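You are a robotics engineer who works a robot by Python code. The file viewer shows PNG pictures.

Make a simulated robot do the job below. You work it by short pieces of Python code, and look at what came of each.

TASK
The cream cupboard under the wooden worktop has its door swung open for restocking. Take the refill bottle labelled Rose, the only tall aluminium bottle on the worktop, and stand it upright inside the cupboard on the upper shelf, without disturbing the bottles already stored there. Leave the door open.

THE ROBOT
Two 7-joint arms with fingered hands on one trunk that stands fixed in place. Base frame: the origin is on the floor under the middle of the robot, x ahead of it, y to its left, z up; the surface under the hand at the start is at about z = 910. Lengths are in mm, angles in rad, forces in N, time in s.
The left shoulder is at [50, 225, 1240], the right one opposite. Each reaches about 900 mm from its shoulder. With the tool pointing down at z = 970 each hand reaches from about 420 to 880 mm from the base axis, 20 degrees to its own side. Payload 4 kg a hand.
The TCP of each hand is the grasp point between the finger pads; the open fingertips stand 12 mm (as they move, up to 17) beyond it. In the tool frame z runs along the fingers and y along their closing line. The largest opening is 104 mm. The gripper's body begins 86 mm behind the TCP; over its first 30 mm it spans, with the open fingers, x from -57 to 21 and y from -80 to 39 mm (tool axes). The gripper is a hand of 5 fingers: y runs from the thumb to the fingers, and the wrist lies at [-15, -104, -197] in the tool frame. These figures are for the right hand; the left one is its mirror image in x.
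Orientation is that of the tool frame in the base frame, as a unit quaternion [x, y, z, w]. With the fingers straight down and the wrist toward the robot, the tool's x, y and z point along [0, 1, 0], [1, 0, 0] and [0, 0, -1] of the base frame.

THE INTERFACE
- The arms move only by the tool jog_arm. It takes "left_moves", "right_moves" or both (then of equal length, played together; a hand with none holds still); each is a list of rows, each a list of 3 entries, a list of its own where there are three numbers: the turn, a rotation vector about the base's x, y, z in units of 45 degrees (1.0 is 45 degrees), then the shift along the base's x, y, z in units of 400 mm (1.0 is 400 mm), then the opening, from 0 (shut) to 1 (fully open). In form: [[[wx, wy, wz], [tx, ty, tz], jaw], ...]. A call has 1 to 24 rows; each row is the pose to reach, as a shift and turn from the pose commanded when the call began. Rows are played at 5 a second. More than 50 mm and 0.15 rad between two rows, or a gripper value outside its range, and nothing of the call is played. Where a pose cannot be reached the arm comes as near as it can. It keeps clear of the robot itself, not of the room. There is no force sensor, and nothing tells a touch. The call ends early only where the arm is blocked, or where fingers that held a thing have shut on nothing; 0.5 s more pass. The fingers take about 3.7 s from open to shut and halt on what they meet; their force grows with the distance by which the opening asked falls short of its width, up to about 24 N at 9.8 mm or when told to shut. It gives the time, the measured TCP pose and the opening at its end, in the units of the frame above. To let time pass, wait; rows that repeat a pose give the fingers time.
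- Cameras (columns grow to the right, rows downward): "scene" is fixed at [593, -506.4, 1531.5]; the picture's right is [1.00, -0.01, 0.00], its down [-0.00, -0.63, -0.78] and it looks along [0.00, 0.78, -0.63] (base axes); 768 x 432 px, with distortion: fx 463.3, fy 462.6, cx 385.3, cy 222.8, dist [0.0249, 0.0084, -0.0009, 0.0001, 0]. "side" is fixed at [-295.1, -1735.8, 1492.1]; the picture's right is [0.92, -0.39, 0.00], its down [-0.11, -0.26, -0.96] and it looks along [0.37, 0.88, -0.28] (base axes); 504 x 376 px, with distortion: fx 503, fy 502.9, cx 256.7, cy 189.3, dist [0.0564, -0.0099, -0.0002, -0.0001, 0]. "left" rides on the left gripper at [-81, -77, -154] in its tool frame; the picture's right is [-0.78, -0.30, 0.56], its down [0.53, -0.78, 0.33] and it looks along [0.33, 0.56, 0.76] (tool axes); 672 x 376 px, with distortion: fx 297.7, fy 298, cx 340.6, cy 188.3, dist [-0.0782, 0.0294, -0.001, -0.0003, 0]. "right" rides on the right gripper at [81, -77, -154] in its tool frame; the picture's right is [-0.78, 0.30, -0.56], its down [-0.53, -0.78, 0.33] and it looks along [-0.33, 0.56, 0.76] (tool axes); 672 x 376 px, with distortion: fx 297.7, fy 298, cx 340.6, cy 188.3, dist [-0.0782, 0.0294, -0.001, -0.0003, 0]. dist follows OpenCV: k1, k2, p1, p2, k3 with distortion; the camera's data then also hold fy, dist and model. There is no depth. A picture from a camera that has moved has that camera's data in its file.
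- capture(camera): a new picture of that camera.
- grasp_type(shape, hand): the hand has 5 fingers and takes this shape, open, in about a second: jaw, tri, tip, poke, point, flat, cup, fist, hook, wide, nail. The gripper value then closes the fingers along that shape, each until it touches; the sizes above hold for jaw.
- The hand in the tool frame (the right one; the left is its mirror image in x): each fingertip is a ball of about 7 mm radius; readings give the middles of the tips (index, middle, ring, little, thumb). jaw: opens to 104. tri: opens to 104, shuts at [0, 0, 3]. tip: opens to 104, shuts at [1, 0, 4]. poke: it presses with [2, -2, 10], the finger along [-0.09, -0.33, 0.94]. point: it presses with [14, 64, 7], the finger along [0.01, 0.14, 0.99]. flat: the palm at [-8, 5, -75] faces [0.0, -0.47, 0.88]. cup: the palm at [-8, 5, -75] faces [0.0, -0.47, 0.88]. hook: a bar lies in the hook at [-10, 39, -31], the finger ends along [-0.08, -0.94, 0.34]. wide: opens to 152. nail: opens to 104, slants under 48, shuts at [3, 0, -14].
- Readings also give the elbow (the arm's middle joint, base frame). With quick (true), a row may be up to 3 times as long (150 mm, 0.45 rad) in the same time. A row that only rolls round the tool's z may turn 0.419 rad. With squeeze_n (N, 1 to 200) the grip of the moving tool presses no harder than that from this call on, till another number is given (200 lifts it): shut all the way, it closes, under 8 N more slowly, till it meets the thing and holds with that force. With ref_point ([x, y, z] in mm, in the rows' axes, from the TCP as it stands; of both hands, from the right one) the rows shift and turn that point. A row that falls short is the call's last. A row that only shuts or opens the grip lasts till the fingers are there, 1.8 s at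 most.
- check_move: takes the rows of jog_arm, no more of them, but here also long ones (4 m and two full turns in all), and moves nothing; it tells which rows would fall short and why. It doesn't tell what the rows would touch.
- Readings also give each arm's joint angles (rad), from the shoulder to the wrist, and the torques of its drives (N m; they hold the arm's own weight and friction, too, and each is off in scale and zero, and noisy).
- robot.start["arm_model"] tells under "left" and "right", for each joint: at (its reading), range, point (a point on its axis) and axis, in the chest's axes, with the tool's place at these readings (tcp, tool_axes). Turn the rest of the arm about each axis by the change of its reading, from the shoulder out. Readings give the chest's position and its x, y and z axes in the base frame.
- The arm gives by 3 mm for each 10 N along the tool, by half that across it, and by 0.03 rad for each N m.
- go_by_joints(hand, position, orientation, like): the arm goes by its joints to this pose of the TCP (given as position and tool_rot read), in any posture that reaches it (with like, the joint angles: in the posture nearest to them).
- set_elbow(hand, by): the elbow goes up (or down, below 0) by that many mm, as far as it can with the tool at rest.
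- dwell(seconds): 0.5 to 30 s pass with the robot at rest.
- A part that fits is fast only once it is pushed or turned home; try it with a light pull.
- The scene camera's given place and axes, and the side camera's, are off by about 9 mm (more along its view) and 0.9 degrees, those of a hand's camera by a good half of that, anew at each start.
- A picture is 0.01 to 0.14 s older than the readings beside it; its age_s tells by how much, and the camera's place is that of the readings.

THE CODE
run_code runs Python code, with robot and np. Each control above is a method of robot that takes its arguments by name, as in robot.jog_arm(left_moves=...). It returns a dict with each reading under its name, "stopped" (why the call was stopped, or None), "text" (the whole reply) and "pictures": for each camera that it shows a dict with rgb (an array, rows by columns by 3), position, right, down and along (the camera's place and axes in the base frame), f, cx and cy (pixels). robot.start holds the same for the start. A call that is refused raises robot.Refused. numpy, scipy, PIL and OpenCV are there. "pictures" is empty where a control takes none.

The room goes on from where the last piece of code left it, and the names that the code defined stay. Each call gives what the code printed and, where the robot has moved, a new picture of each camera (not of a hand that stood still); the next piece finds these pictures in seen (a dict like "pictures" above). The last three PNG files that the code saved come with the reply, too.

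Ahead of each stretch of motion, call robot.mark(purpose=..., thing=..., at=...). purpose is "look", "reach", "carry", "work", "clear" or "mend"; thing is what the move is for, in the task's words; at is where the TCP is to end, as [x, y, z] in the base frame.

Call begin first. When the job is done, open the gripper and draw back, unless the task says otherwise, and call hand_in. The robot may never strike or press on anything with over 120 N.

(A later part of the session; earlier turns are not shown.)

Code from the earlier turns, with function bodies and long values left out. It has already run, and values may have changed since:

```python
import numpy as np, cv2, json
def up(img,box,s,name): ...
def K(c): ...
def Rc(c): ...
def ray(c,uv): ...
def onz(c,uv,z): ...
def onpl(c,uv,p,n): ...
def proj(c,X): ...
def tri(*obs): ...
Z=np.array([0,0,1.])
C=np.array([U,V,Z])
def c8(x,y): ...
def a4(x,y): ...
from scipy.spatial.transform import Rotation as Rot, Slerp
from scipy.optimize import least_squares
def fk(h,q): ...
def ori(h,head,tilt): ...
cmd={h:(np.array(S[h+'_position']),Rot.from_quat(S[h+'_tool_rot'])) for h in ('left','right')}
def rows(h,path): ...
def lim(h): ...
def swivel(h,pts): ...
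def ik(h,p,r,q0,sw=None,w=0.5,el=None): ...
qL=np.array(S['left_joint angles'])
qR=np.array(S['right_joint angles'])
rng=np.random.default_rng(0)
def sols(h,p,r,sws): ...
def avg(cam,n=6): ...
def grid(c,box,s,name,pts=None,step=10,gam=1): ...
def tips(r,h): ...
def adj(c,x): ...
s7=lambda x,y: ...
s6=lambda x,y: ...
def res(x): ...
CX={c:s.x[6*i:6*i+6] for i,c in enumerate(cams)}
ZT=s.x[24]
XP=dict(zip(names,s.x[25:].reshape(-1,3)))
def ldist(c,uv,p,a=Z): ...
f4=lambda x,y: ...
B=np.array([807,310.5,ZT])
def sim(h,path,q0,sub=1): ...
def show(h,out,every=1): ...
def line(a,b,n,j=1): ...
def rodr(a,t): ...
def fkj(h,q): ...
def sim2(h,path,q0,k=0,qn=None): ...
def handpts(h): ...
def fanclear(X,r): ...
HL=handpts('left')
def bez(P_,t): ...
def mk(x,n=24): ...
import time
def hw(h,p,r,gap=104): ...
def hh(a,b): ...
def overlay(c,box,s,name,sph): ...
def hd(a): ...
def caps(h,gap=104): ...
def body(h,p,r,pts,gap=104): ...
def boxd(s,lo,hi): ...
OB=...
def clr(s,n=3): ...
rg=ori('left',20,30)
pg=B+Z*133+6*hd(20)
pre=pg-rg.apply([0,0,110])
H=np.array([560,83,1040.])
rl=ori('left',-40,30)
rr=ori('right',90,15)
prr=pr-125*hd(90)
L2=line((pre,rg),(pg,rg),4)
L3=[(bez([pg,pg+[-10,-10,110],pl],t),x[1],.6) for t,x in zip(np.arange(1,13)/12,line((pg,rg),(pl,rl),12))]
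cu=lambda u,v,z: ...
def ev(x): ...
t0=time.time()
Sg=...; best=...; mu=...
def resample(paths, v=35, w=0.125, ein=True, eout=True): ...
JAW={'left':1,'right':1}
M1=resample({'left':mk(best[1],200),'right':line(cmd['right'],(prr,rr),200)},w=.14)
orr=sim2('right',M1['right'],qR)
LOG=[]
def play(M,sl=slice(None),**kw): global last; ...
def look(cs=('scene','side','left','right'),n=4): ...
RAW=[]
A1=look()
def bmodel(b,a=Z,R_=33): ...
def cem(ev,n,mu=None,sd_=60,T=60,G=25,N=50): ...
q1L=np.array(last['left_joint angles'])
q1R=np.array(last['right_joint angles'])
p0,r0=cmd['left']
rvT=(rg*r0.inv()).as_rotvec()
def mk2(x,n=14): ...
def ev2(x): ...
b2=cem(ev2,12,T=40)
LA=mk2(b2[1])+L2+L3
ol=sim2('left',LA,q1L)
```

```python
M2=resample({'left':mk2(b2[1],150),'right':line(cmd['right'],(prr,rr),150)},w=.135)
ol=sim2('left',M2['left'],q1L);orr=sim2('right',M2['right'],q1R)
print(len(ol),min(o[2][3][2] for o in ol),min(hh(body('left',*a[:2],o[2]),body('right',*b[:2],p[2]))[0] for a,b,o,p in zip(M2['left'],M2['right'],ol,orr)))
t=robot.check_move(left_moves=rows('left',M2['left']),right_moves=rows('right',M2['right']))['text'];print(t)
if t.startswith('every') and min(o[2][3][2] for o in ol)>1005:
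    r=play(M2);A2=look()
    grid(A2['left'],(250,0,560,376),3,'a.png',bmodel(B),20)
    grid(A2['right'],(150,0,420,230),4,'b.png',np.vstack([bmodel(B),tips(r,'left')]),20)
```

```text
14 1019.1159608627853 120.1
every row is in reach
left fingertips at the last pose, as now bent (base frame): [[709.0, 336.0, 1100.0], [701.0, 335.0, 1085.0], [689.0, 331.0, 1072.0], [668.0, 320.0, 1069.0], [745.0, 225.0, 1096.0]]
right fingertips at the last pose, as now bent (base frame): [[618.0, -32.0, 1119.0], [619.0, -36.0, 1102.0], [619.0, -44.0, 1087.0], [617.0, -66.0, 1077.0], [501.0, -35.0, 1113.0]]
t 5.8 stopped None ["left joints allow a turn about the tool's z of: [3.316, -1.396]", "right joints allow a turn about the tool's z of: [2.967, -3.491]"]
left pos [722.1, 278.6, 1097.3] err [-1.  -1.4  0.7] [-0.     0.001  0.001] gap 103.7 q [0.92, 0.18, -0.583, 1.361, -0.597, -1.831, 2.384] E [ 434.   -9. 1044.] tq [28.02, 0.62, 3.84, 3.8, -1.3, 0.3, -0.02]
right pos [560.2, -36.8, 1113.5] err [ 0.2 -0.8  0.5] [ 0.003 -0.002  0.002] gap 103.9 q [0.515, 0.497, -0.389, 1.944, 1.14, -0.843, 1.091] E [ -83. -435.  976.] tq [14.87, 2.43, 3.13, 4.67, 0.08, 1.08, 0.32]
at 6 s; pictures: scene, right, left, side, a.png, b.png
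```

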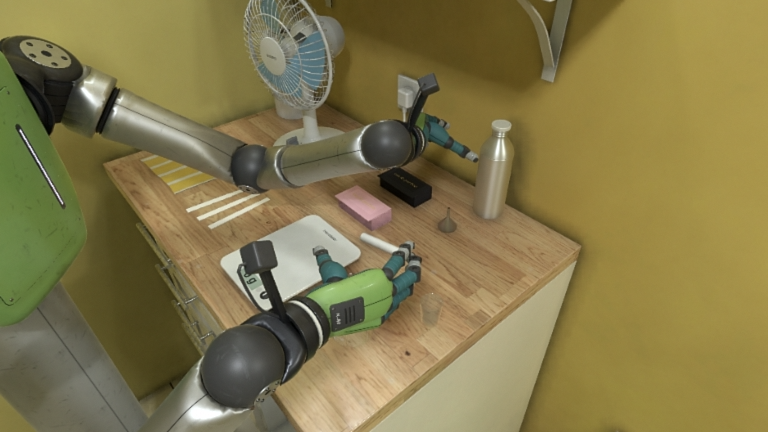

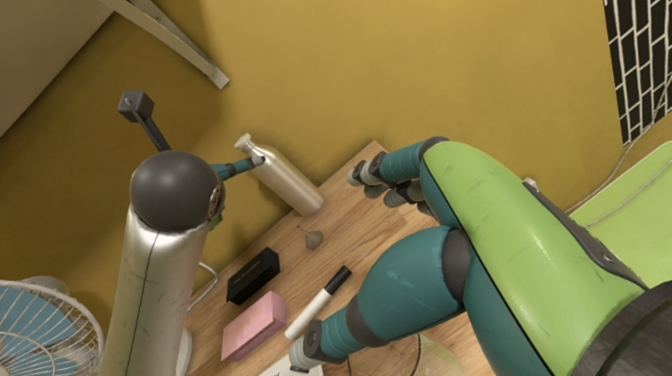

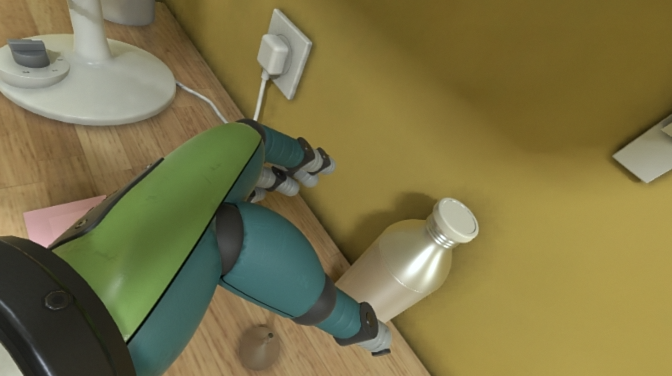

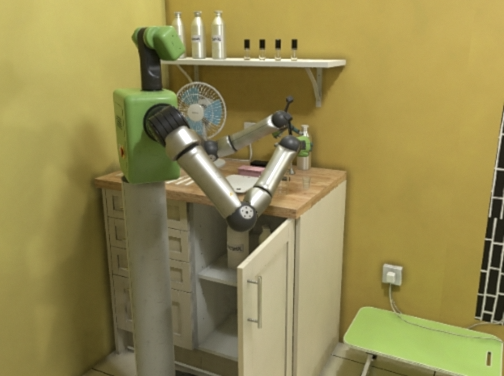

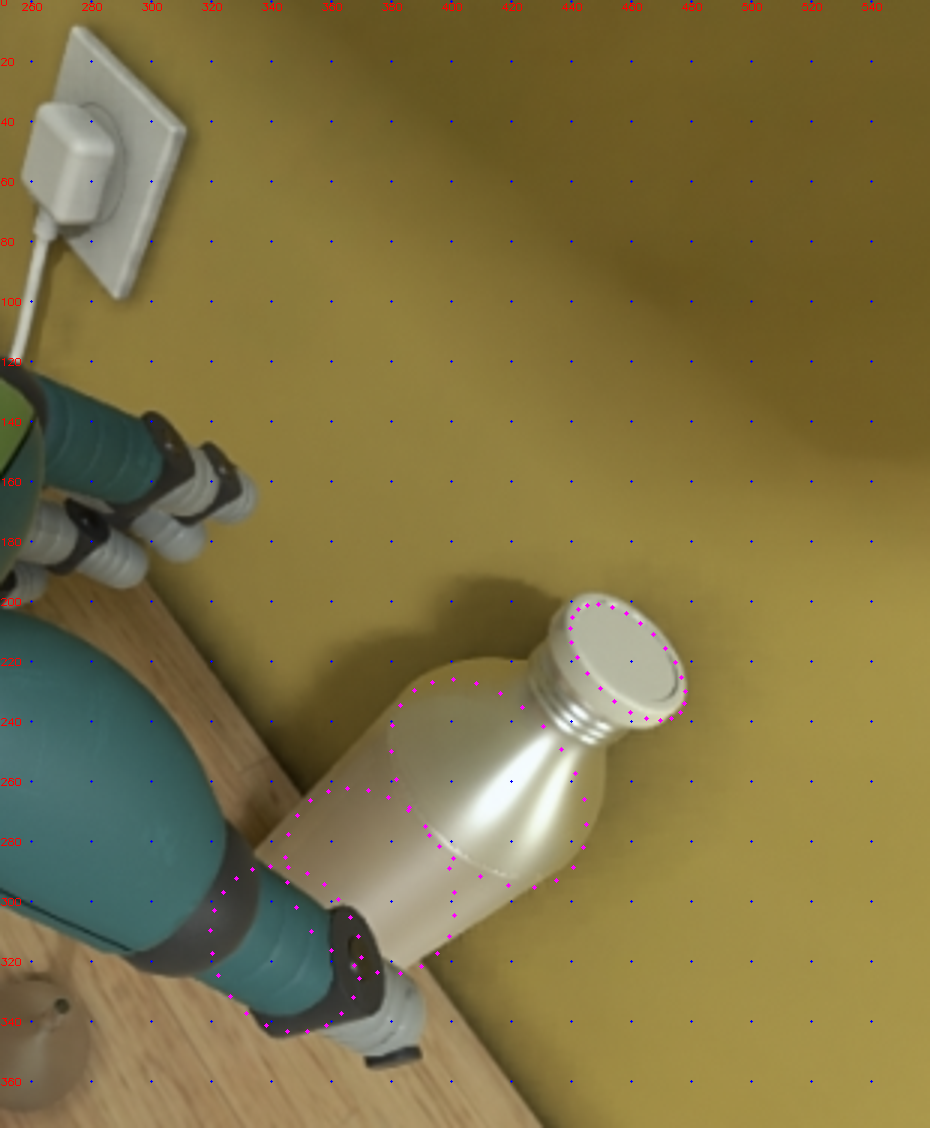

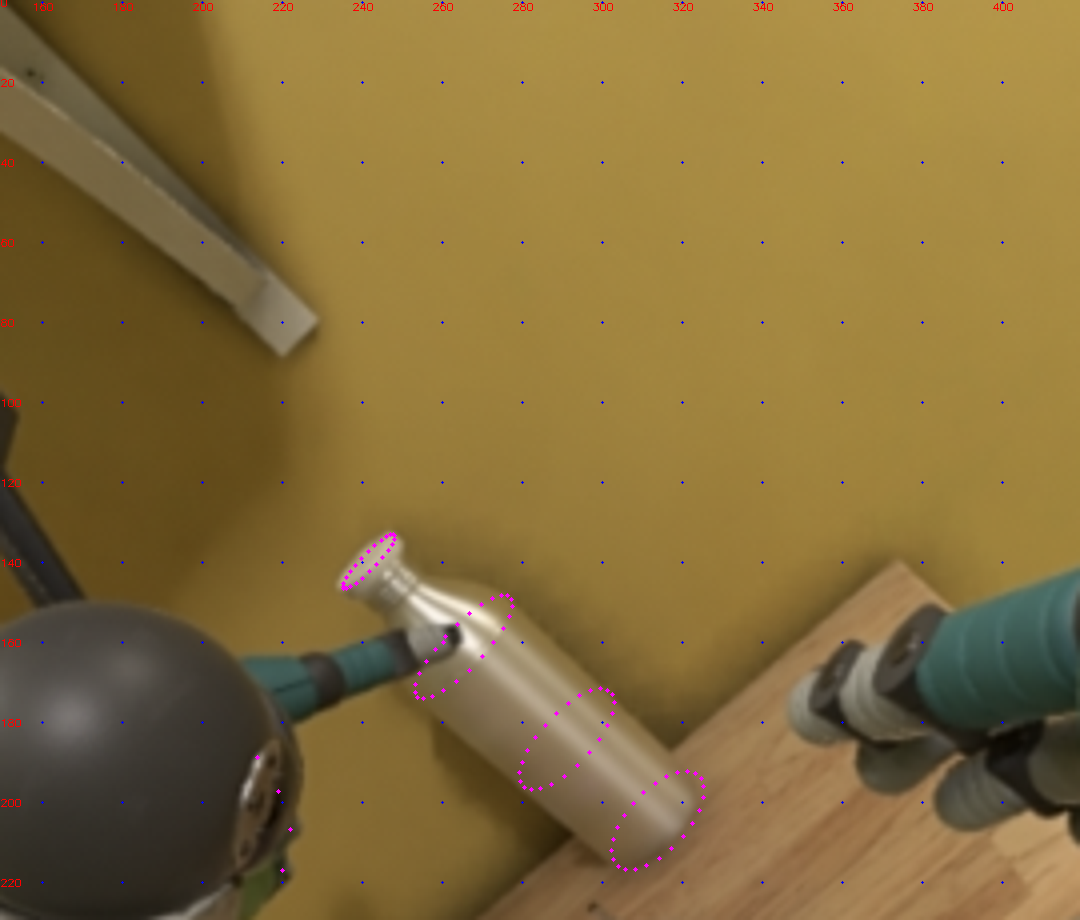

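```python
B=np.array([807,311,ZT]);rg=ori('left',26,30);pg=B+Z*132+5*hd(26)
M3=resample({'left':line(cmd['left'],(pg,rg),60)},v=24)
M3['left'].append((pg,rg,0))
ol=sim2('left',M3['left'],last['left_joint angles']);print(ol[-1][0],clr(body('left',pg,rg,ol[-1][2])))
r=play(M3);print(r['left_fingertips'])
A3=look()
grid(A3['left'],(250,0,672,376),3,'a.png',bmodel(B),20)
grid(A3['scene'],(420,90,540,240),7,'b.png',np.vstack([bmodel(B),tips(r,'left')]),20)
print(np.linalg.norm((tips(r,'left')-B)[:,:2],axis=1),(tips(r,'left')-B)@hd(26),(tips(r,'left')-B)[:,2])
```

```text
[ 1.155  0.027 -0.573  0.59  -0.618 -1.499  2.678] [('wall', 19), ('funnel', 66), ('boxes', 78)]
t 10.0 stopped None ["left joints allow a turn about the tool's z of: [3.316, -0.524]"]
left pos [812.3, 313.2, 1041.1] err [0.8 0.  0.5] [ 0.004  0.004 -0.002] gap 53.4 q [1.152, 0.023, -0.555, 0.59, -0.639, -1.497, 2.669] E [ 430.  -76. 1114.] tq [32.17, 0.45, 0.95, 4.86, -1.42, 0.13, 0.04]
right pos [560.1, -36.6, 1113.4] err [ 0.1 -0.6  0.4] [ 0.003 -0.001  0.004] gap 103.9 q [0.515, 0.497, -0.389, 1.944, 1.14, -0.843, 1.091] E [ -83. -435.  976.] tq [14.26, 2.12, 3.37, 4.81, 0.09, 1.16, 0.38]
[[-5.5, 34.2, 4.4], [11.3, 36.1, 4.0], [27.7, 35.7, -0.1], [41.4, 31.4, -11.5], [-1.2, -35.9, 3.3]]
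[36.014 35.996 36.433 39.99  37.378] [ 12.354   3.581  -8.196 -24.94    9.121] [135.215 120.894 108.764 102.614 131.692]
at 10 s; pictures: scene, left, side, a.png, b.png
```

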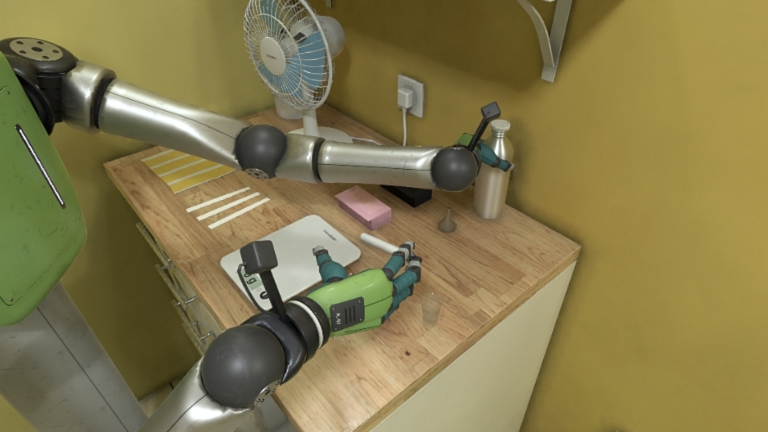

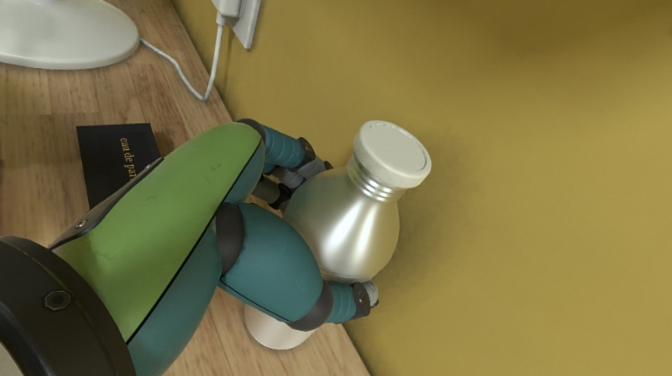

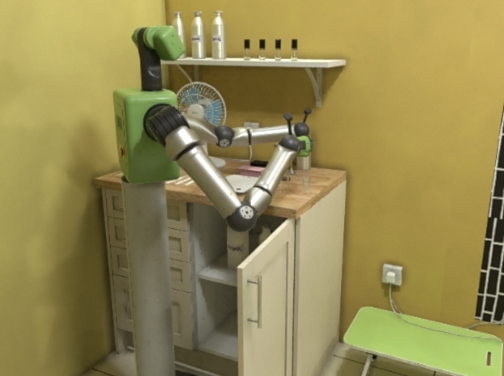

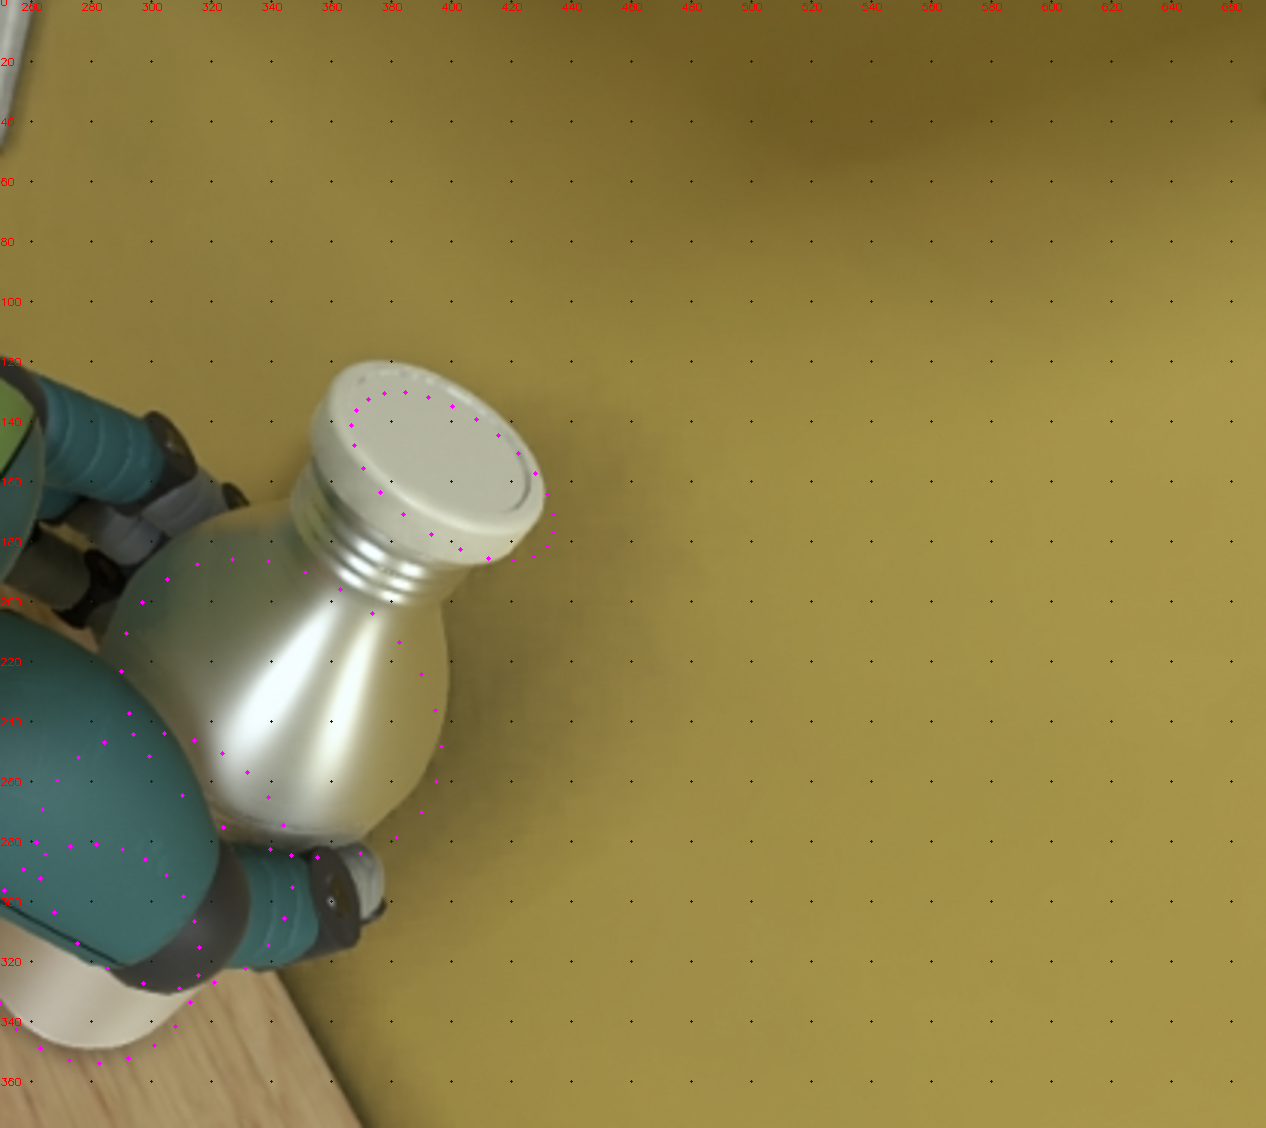

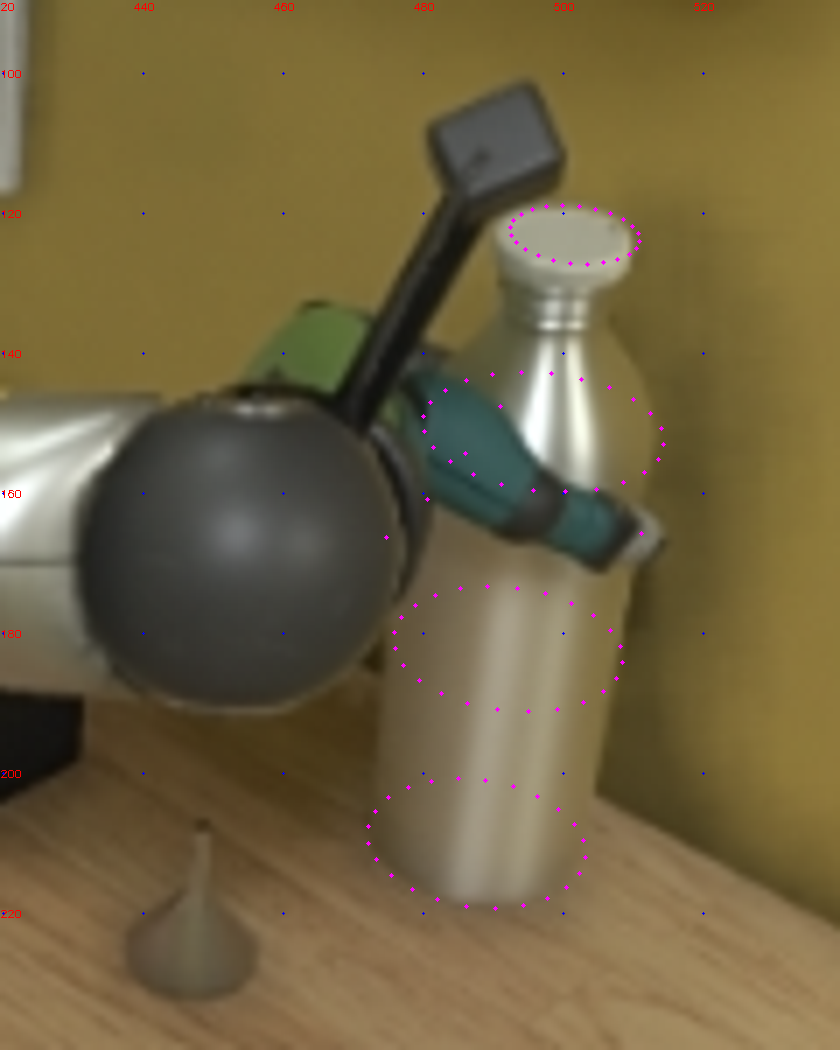

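```python
def bsph(b,a=Z):
    hs=[30,60,90,120,150,175,195];X=[b+a*h for h in hs];rs=[33]*5+[22,19]
    for t in np.linspace(0,6.283,12,endpoint=False): X.append(b+a*5+28*np.array([np.cos(t),np.sin(t),0]));rs.append(5)
    return np.array(X),np.array(rs,float)
bL=rg.inv().apply(B-pg);pl=H-rl.apply(bL)
ts=np.arange(1,151)/150
dense=[(bez([pg,pg+[0,0,110],pg+(pl-pg)*[.25,.25,1],pl],t),ori('left',26-66*bez([0,0,.25,1],t),30),0) for t in ts]
M4=resample({'left':dense},v=28,w=.09);ol=sim2('left',M4['left'],last['left_joint angles']);bR0=body('right',*cmd['right'],fk('right',last['right_joint angles'])[2])
ok=True
for i,((p,r_,j),o) in enumerate(zip(M4['left'],ol)):
    bl=body('left',p,r_,o[2],56);bs=bsph(p+r_.apply(bL));c1=clr(bl,2);ok&=c1[0][1]>20 and boxd(bs,*OB['funnel'])>25 and hh(bs,bR0)[0]>40
    if i%2==0: print(i,o[0].round(2),c1,clr(bs,3),hh(bs,bR0)[0],hh(bl,bR0)[0])
t=robot.check_move(left_moves=rows('left',M4['left']))['text'];print(t,ok)
if ok and t.startswith('every'):
    robot.mark(purpose='carry',thing='refill bottle labelled Rose (to the right hand)',at=pl.round().tolist())
    r=play(M4);print(r['left_fingertips']);A4=look()
    grid(A4['left'],(200,80,500,376),3,'a.png',bmodel(H),20)
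    grid(A4['right'],(0,0,420,376),3,'b.png',np.vstack([bmodel(H),tips(r,'left')]),20)
    grid(A4['scene'],(260,90,450,320),5,'c.png',np.vstack([bmodel(H),tips(r,'left'),tips(r,'right')]),20)
```

```text
0 [ 1.16  0.03 -0.55  0.61 -0.63 -1.51  2.65] [('wall', 20), ('funnel', 74)] [('top', 6), ('wall', 19), ('funnel', 51)] 352.7 140.6
2 [ 1.14  0.06 -0.54  0.8  -0.61 -1.59  2.52] [('wall', 30), ('wshelf', 45)] [('wall', 30), ('funnel', 42), ('top', 52)] 339.6 144.3
4 [ 1.06  0.13 -0.54  1.15 -0.57 -1.69  2.34] [('wshelf', 38), ('wall', 64)] [('funnel', 46), ('wall', 67), ('top', 92)] 304.2 143.9
6 [ 0.97  0.18 -0.55  1.46 -0.49 -1.74  2.19] [('wshelf', 88), ('scale', 99)] [('funnel', 61), ('wshelf', 83), ('top', 111)] 257.0 152.9
8 [ 0.9   0.21 -0.55  1.71 -0.41 -1.76  2.08] [('top', 83), ('scale', 90)] [('funnel', 73), ('wshelf', 80), ('top', 120)] 210.4 155.8
10 [ 0.83  0.23 -0.55  1.9  -0.32 -1.77  2.  ] [('top', 67), ('scale', 87)] [('funnel', 94), ('wshelf', 106), ('scale', 124)] 166.9 158.9
12 [ 0.78  0.25 -0.55  2.06 -0.22 -1.77  1.93] [('top', 54), ('scale', 87)] [('beaker', 99), ('scale', 114), ('top', 127)] 128.2 124.9
14 [ 0.74  0.25 -0.56  2.19 -0.11 -1.77  1.87] [('top', 44), ('sideL', 78)] [('beaker', 55), ('scale', 113), ('top', 128)] 98.4 104.2
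16 [ 0.72  0.25 -0.56  2.25 -0.05 -1.76  1.84] [('top', 39), ('sideL', 73)] [('beaker', 40), ('scale', 113), ('top', 128)] 88.4 93.5
every row is in reach
left fingertips at the last pose, as now bent (base frame): [[591.0, 101.0, 1175.0], [585.0, 108.0, 1161.0], [576.0, 116.0, 1148.0], [560.0, 124.0, 1142.0], [543.0, 50.0, 1171.0]] False
at 10 s; pictures: scene, side
```

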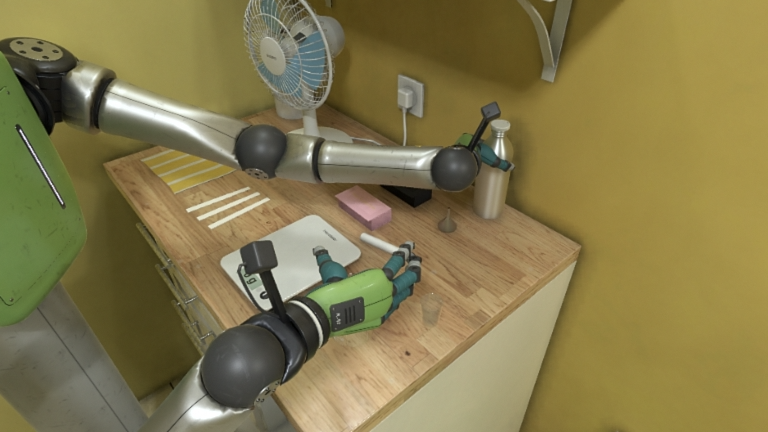

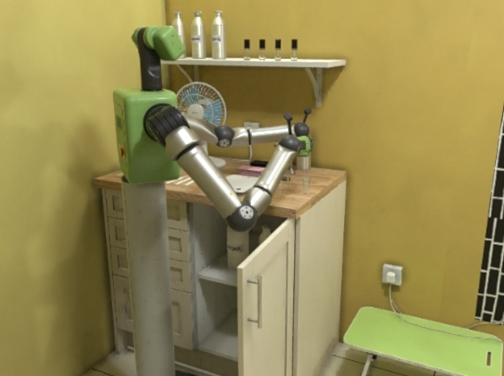

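```python
H=np.array([562,83,1055.]);pl=H-rl.apply(bL)
dense=[(bez([pg,pg+[0,0,105],pg+(pl-pg)*[.25,.25,.88],pl],t),ori('left',26-66*bez([0,0,.25,1],t),30),0) for t in ts]
M4=resample({'left':dense},v=28,w=.09);ol=sim2('left',M4['left'],last['left_joint angles'])
ok=True
for i,((p,r_,j),o) in enumerate(zip(M4['left'],ol)):
    bl=body('left',p,r_,o[2],56);bs=bsph(p+r_.apply(bL));c1=clr(bl,2);ok&=c1[0][1]>17 and boxd(bs,*OB['funnel'])>25 and hh(bs,bR0)[0]>40
t=robot.check_move(left_moves=rows('left',M4['left']))['text'];print(t[:25],ok,c1)
if ok and t.startswith('every'):
    robot.mark(purpose='carry',thing='refill bottle labelled Rose',at=pl.round().tolist())
    r=play(M4);print(r['left_fingertips']);A4=look()
    grid(A4['left'],(200,80,500,376),3,'a.png',bmodel(H),20)
    grid(A4['right'],(0,0,420,376),3,'b.png',np.vstack([bmodel(H),tips(r,'left')]),20)
    grid(A4['scene'],(260,90,450,320),5,'c.png',np.vstack([bmodel(H),tips(r,'left'),tips(r,'right')]),20)
```

```text
every row is in reach
lef True [('top', 48), ('scale', 82)]
t 11.2 stopped stopped in row 5 (left hand): the held thing left the tool; the commanded pose is now the measured one ["left joints allow a turn about the tool's z of: [3.142, -1.222]", 'stopped in row 5 (left hand): the held thing left the tool; the commanded pose is now the measured one']
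left pos [787.4, 290.4, 1122.2] err [221.6 210.6 -64.8] [ 0.004 -0.004  1.035] gap 13.3 q [1.093, 0.119, -0.565, 1.035, -0.565, -1.66, 2.414] E [ 443.  -41. 1094.] tq [31.91, 0.15, 2.62, 4.14, -1.57, 0.43, 0.03]
right pos [561.3, -36.2, 1112.5] err [ 1.3 -0.2 -0.5] [ 0.003 -0.001  0.004] gap 103.9 q [0.517, 0.496, -0.391, 1.944, 1.136, -0.843, 1.093] E [ -83. -435.  976.] tq [14.41, 1.93, 3.29, 5.06, 0.05, 1.12, 0.38]
[[-5.9, 13.5, 4.3], [10.7, 15.2, 4.0], [26.6, 23.1, 0.6], [42.0, 25.3, -13.0], [-0.1, -11.0, 2.3]]
at 12 s; pictures: scene, left, side, a.png, b.png, c.png
```

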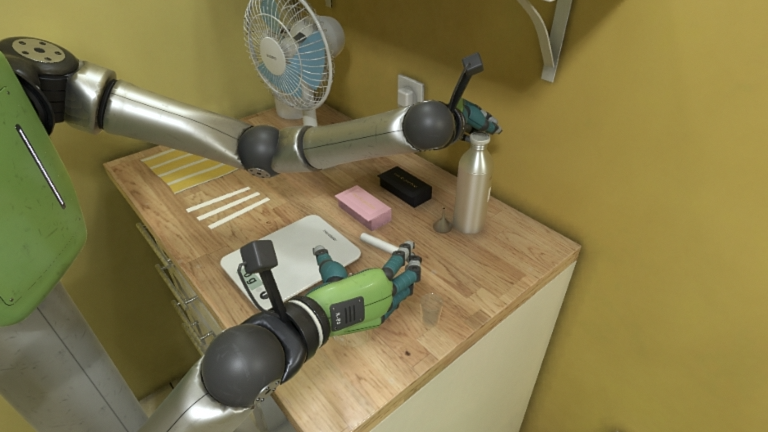

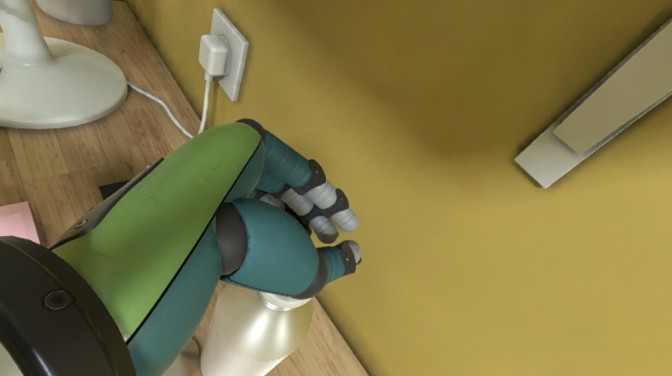

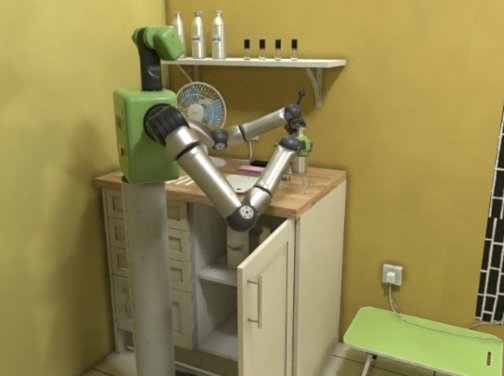

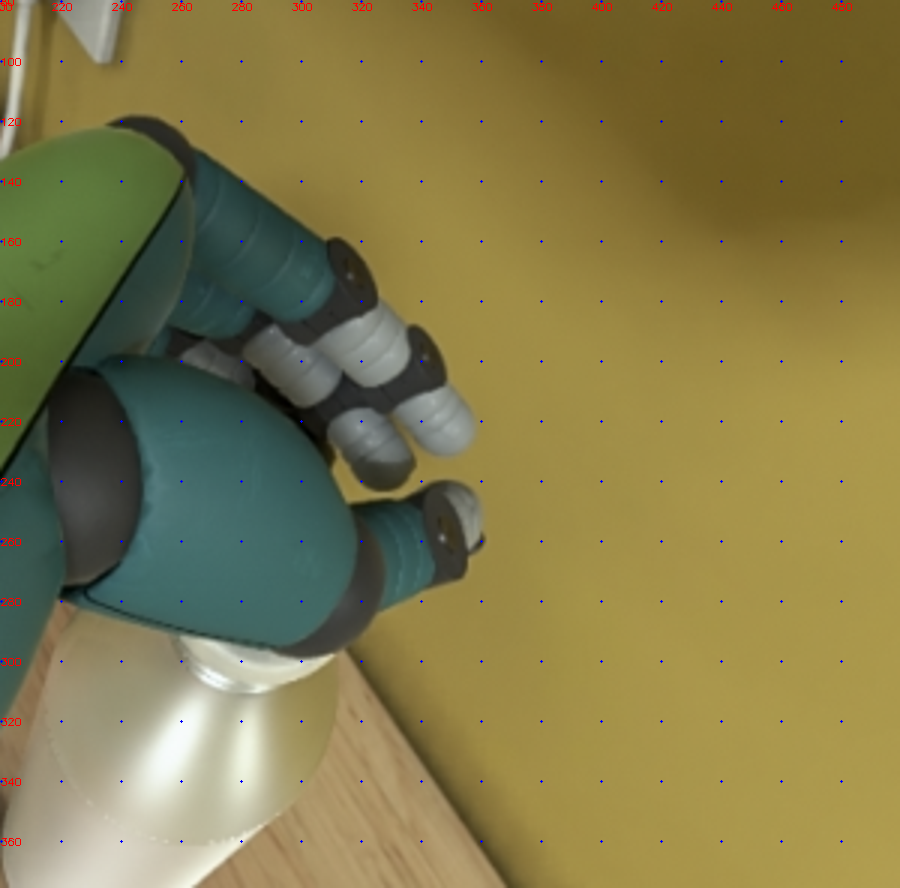

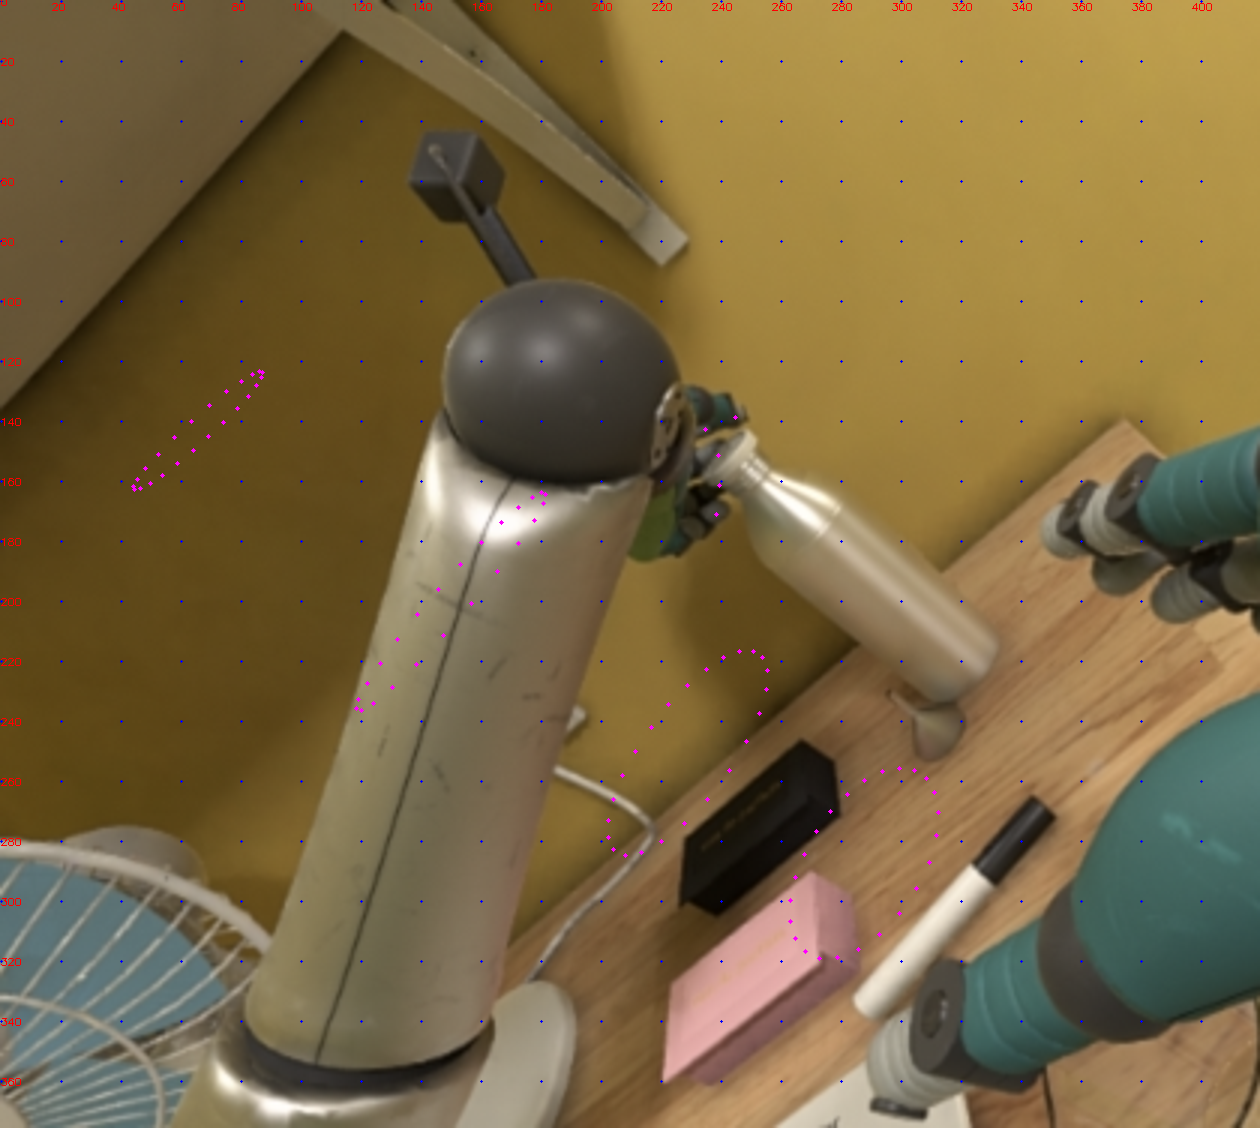

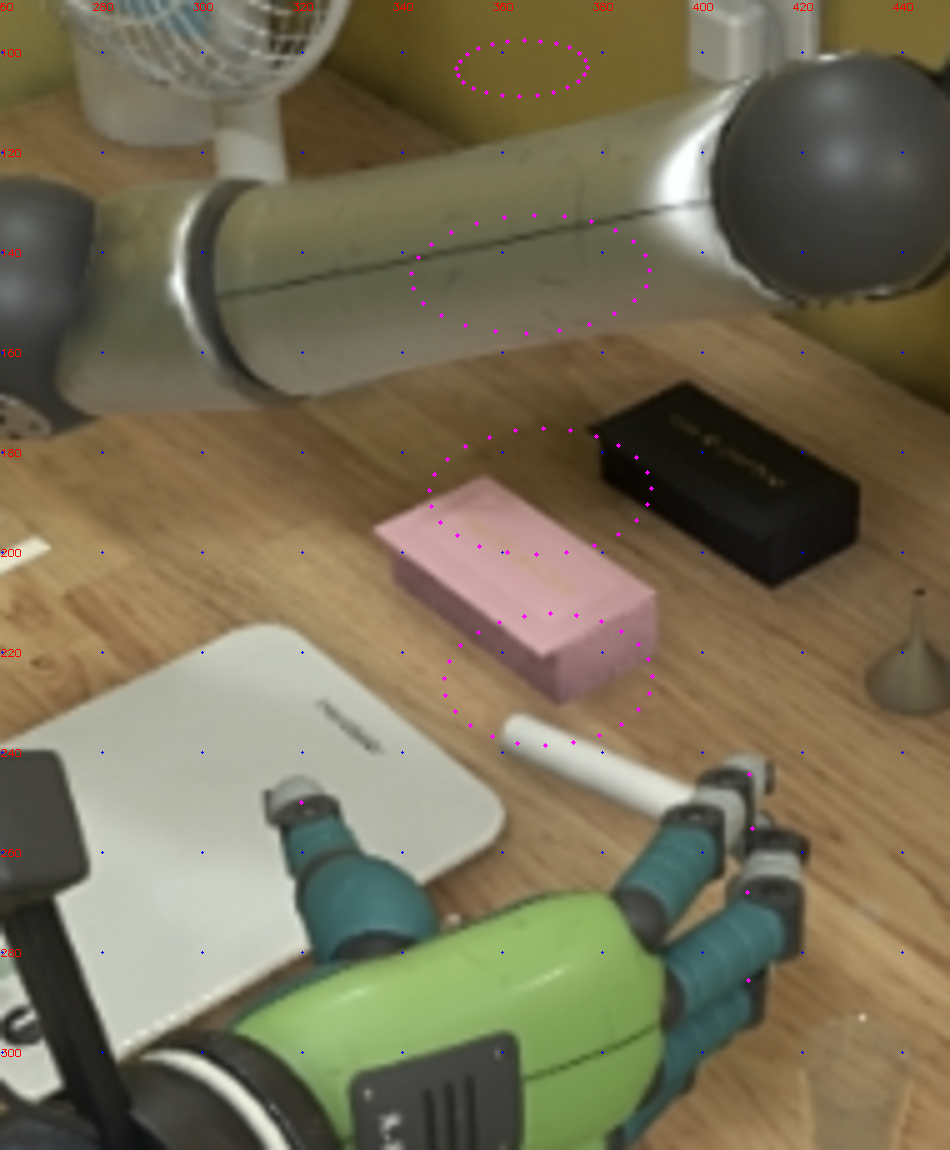

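```python
rc=robot.capture(camera='left');print(rc['text'])
cmd['left']=(np.array(last['left_position']),Rot.from_quat(last['left_tool_rot']))
print([x[0].round() for x in M4['left'][:6]])
A4=look()
cap=tri((A4['scene'],(479.5,138)),(A4['right'],(241.5,151)));print(cap)
print('funnel',tri((A4['scene'],(443.4,208)),(A4['right'],(296.5,230.7))),XP['ftip'])
B2=np.r_[cap[0][:2],ZT]
grid(A4['scene'],(420,90,520,245),7,'a.png',np.vstack([bmodel(B2,R_=32),tips(last,'left')]),10)
grid(A4['right'],(210,120,350,260),7,'b.png',np.vstack([bmodel(B2,R_=32),tips(last,'left')]),10)
grid(A4['left'],(160,180,380,376),5,'c.png',np.vstack([bmodel(B2,R_=32),tips(last,'left')]),20)
```

```text
taken
[array([ 811.,  313., 1050.]), array([ 810.,  311., 1070.]), array([ 803.,  305., 1096.]), array([ 791.,  294., 1118.]), array([ 775.,  279., 1135.]), array([ 757.,  262., 1147.])]
(array([ 755.397,  254.973, 1118.604]), [2.4, 2.4])
funnel (array([702.674, 253.436, 961.946]), [0.6, 0.6]) [713.812 259.324 958.431]
at 12 s; pictures: a.png, b.png, c.png
```

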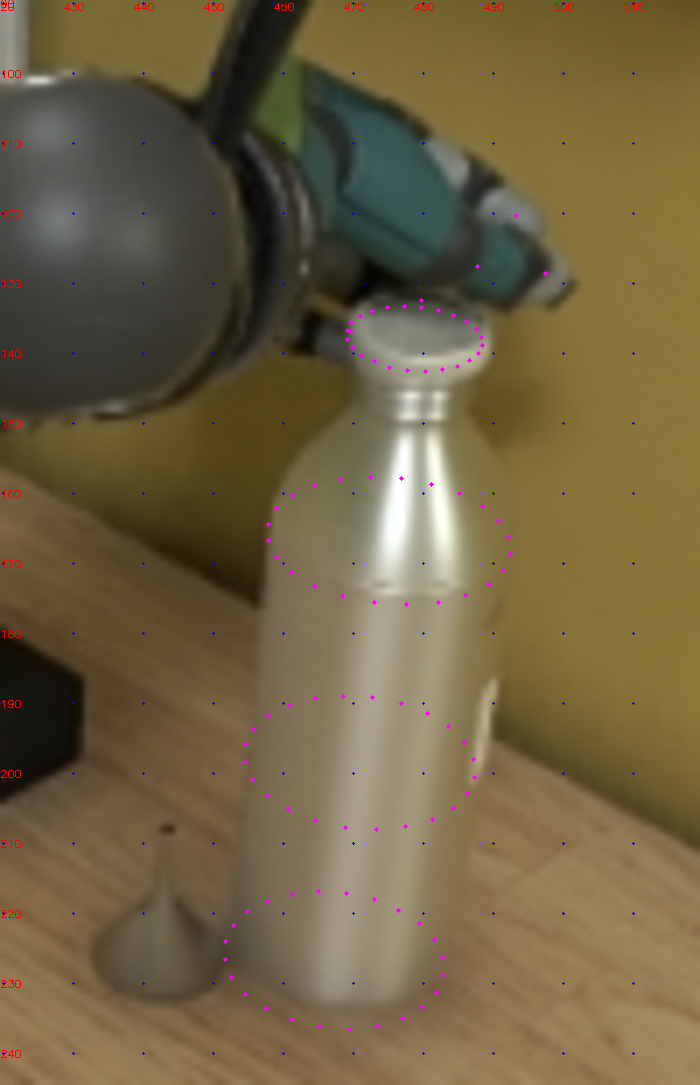

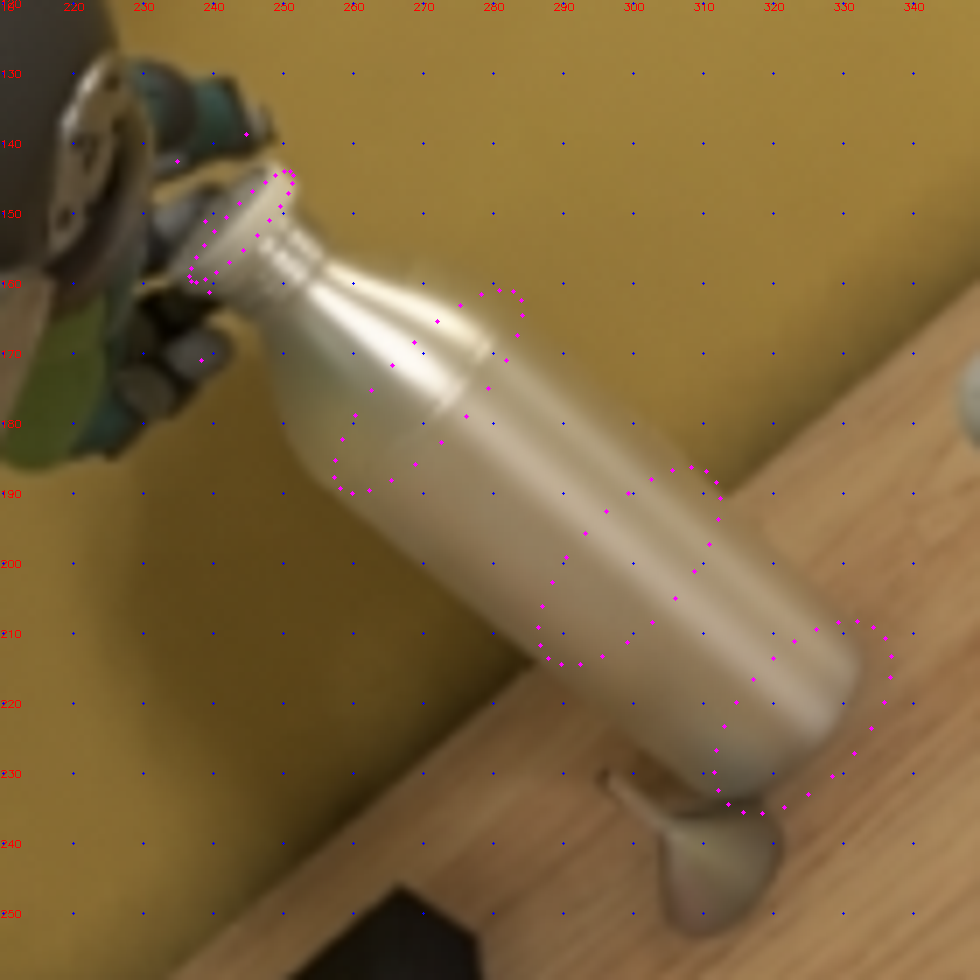

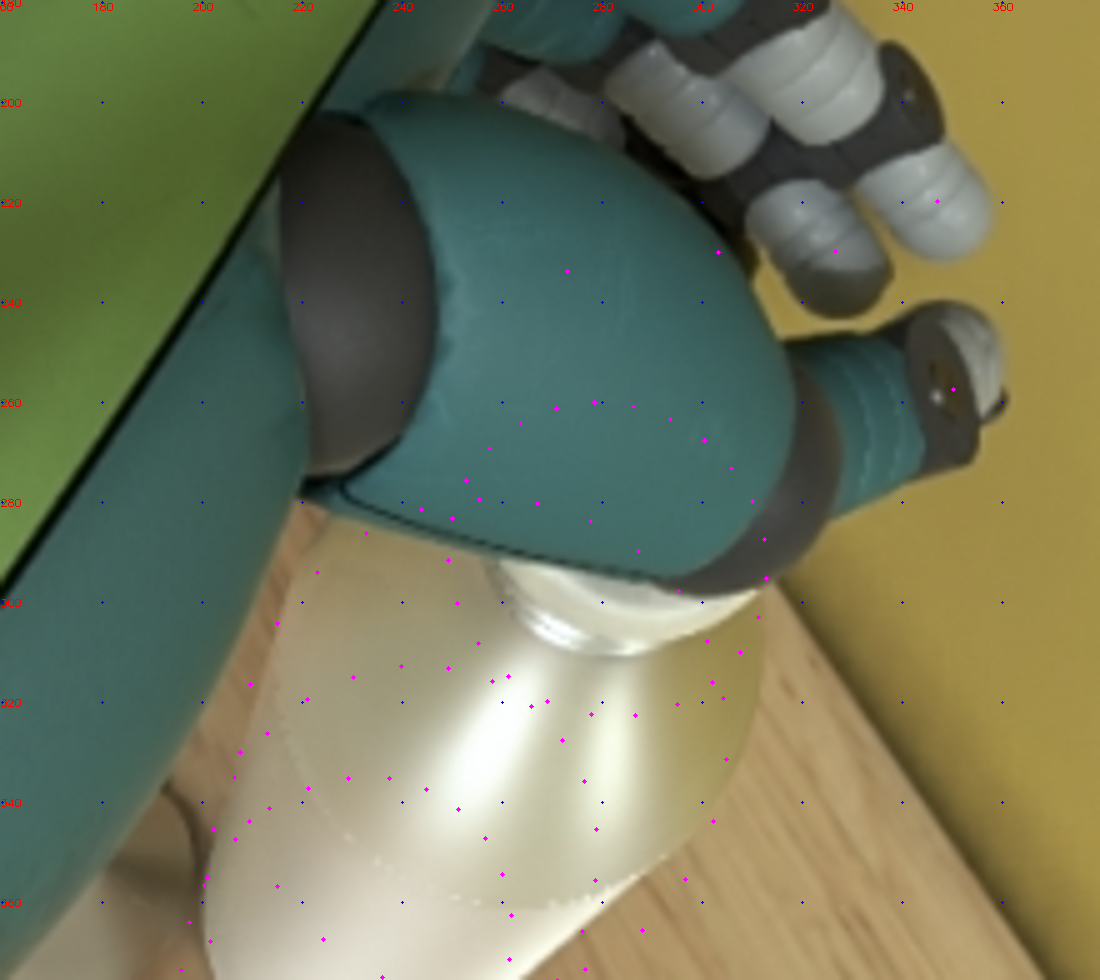

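```python
def px(box,s): return lambda x,y:(box[0]+x/s-.5,box[1]+y/s-.5)
a_,b_,c_=px((420,90),7),px((210,120),7),px((160,180),5)
sil=[('scene',a_(263,590)),('scene',a_(238,850)),('scene',a_(505,600)),('scene',a_(460,840)),
('right',b_(370,525)),('right',b_(535,662)),('right',b_(600,375)),('right',b_(728,500)),('right',b_(830,610)),
('left',c_(262,660)),('left',c_(208,860)),('left',c_(640,875)),('left',c_(525,975))]
s2=least_squares(lambda x:[ldist(A4[c],uv,np.r_[x[:2],0])-x[2] for c,uv in sil],[758,261,32]);print('bottle',s2.x,s2.fun)
B2=np.r_[s2.x[:2],ZT]
qRn=np.array(last['right_joint angles'])
for head in (62,68,74,80):
  for tilt in (8,14,20):
    r_=ori('right',head,tilt);p=B2+Z*115-2*hd(head)
    q,e=ik('right',p,r_,[1.3,-.35,-1.2,.4,0,-.2,2.5],w=.01)
    print(head,tilt,round(e,1),q.round(2))
# thumb geometry in the tool frame during the failed grip
rG=LOG[2][1];pT,rT=np.array(rG['left_position']),Rot.from_quat(rG['left_tool_rot'])
for a,b in [((495.5,161.5),(318,302)),((507,166),(358,299)),((511,165.5),(368,292))]:
    X,e=tri((A3['scene'],a),(A3['left'],b));print(rT.inv().apply(X-pT),e,np.linalg.norm((X-B)[:2]))
print(rT.inv().apply(tri((A3['scene'],(500,123.5)),(A3['left'],(395,148)))[0]-pT),tri((A3['scene'],(500,123.5)),(A3['left'],(395,148))))
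```

```text
bottle [756.847 262.613  32.193] [-0.591 -1.093  0.944 -0.933 -0.311  0.306  2.535  1.36  -1.84   0.828
  0.971 -1.136 -1.041]
62 8 0.0 [ 1.02 -0.36 -0.95  0.55 -0.85 -0.34  3.  ]
62 14 0.0 [ 1.14 -0.3  -1.28  0.6  -0.38 -0.45  2.86]
62 20 0.0 [ 1.16 -0.31 -1.24  0.62 -0.15 -0.51  2.57]
68 8 0.0 [ 1.03 -0.34 -0.95  0.53 -0.84 -0.2   2.99]
68 14 0.0 [ 1.12 -0.28 -1.21  0.58 -0.32 -0.3   2.72]
68 20 0.0 [ 1.17 -0.28 -1.26  0.6  -0.02 -0.38  2.45]
74 8 0.0 [ 1.04 -0.36 -0.78  0.45 -0.4  -0.01  2.39]
74 14 0.0 [ 1.14 -0.28 -1.19  0.52 -0.11 -0.14  2.5 ]
74 20 0.0 [ 1.19 -0.27 -1.27  0.55  0.26 -0.24  2.18]
80 8 0.0 [ 1.16 -0.36 -1.12  0.27  0.02  0.17  2.35]
80 14 0.0 [ 1.23 -0.29 -1.43  0.39  0.04  0.04  2.59]
80 20 0.0 [ 1.34 -0.28 -1.78  0.44  0.75 -0.02  2.23]
[  0.144 -38.142 -43.492] [0.9, 0.9] 50.10487728854149
[  1.849 -34.431  -4.07 ] [0.8, 0.8] 34.79208651030372
[ -0.03  -30.528   9.004] [0.2, 0.2] 33.67897336468154
[-58.46   20.278 -24.582] (array([ 810.847,  334.683, 1104.104]), [0.7, 0.7])
at 12 s; pictures: none, as the robot has not moved
```

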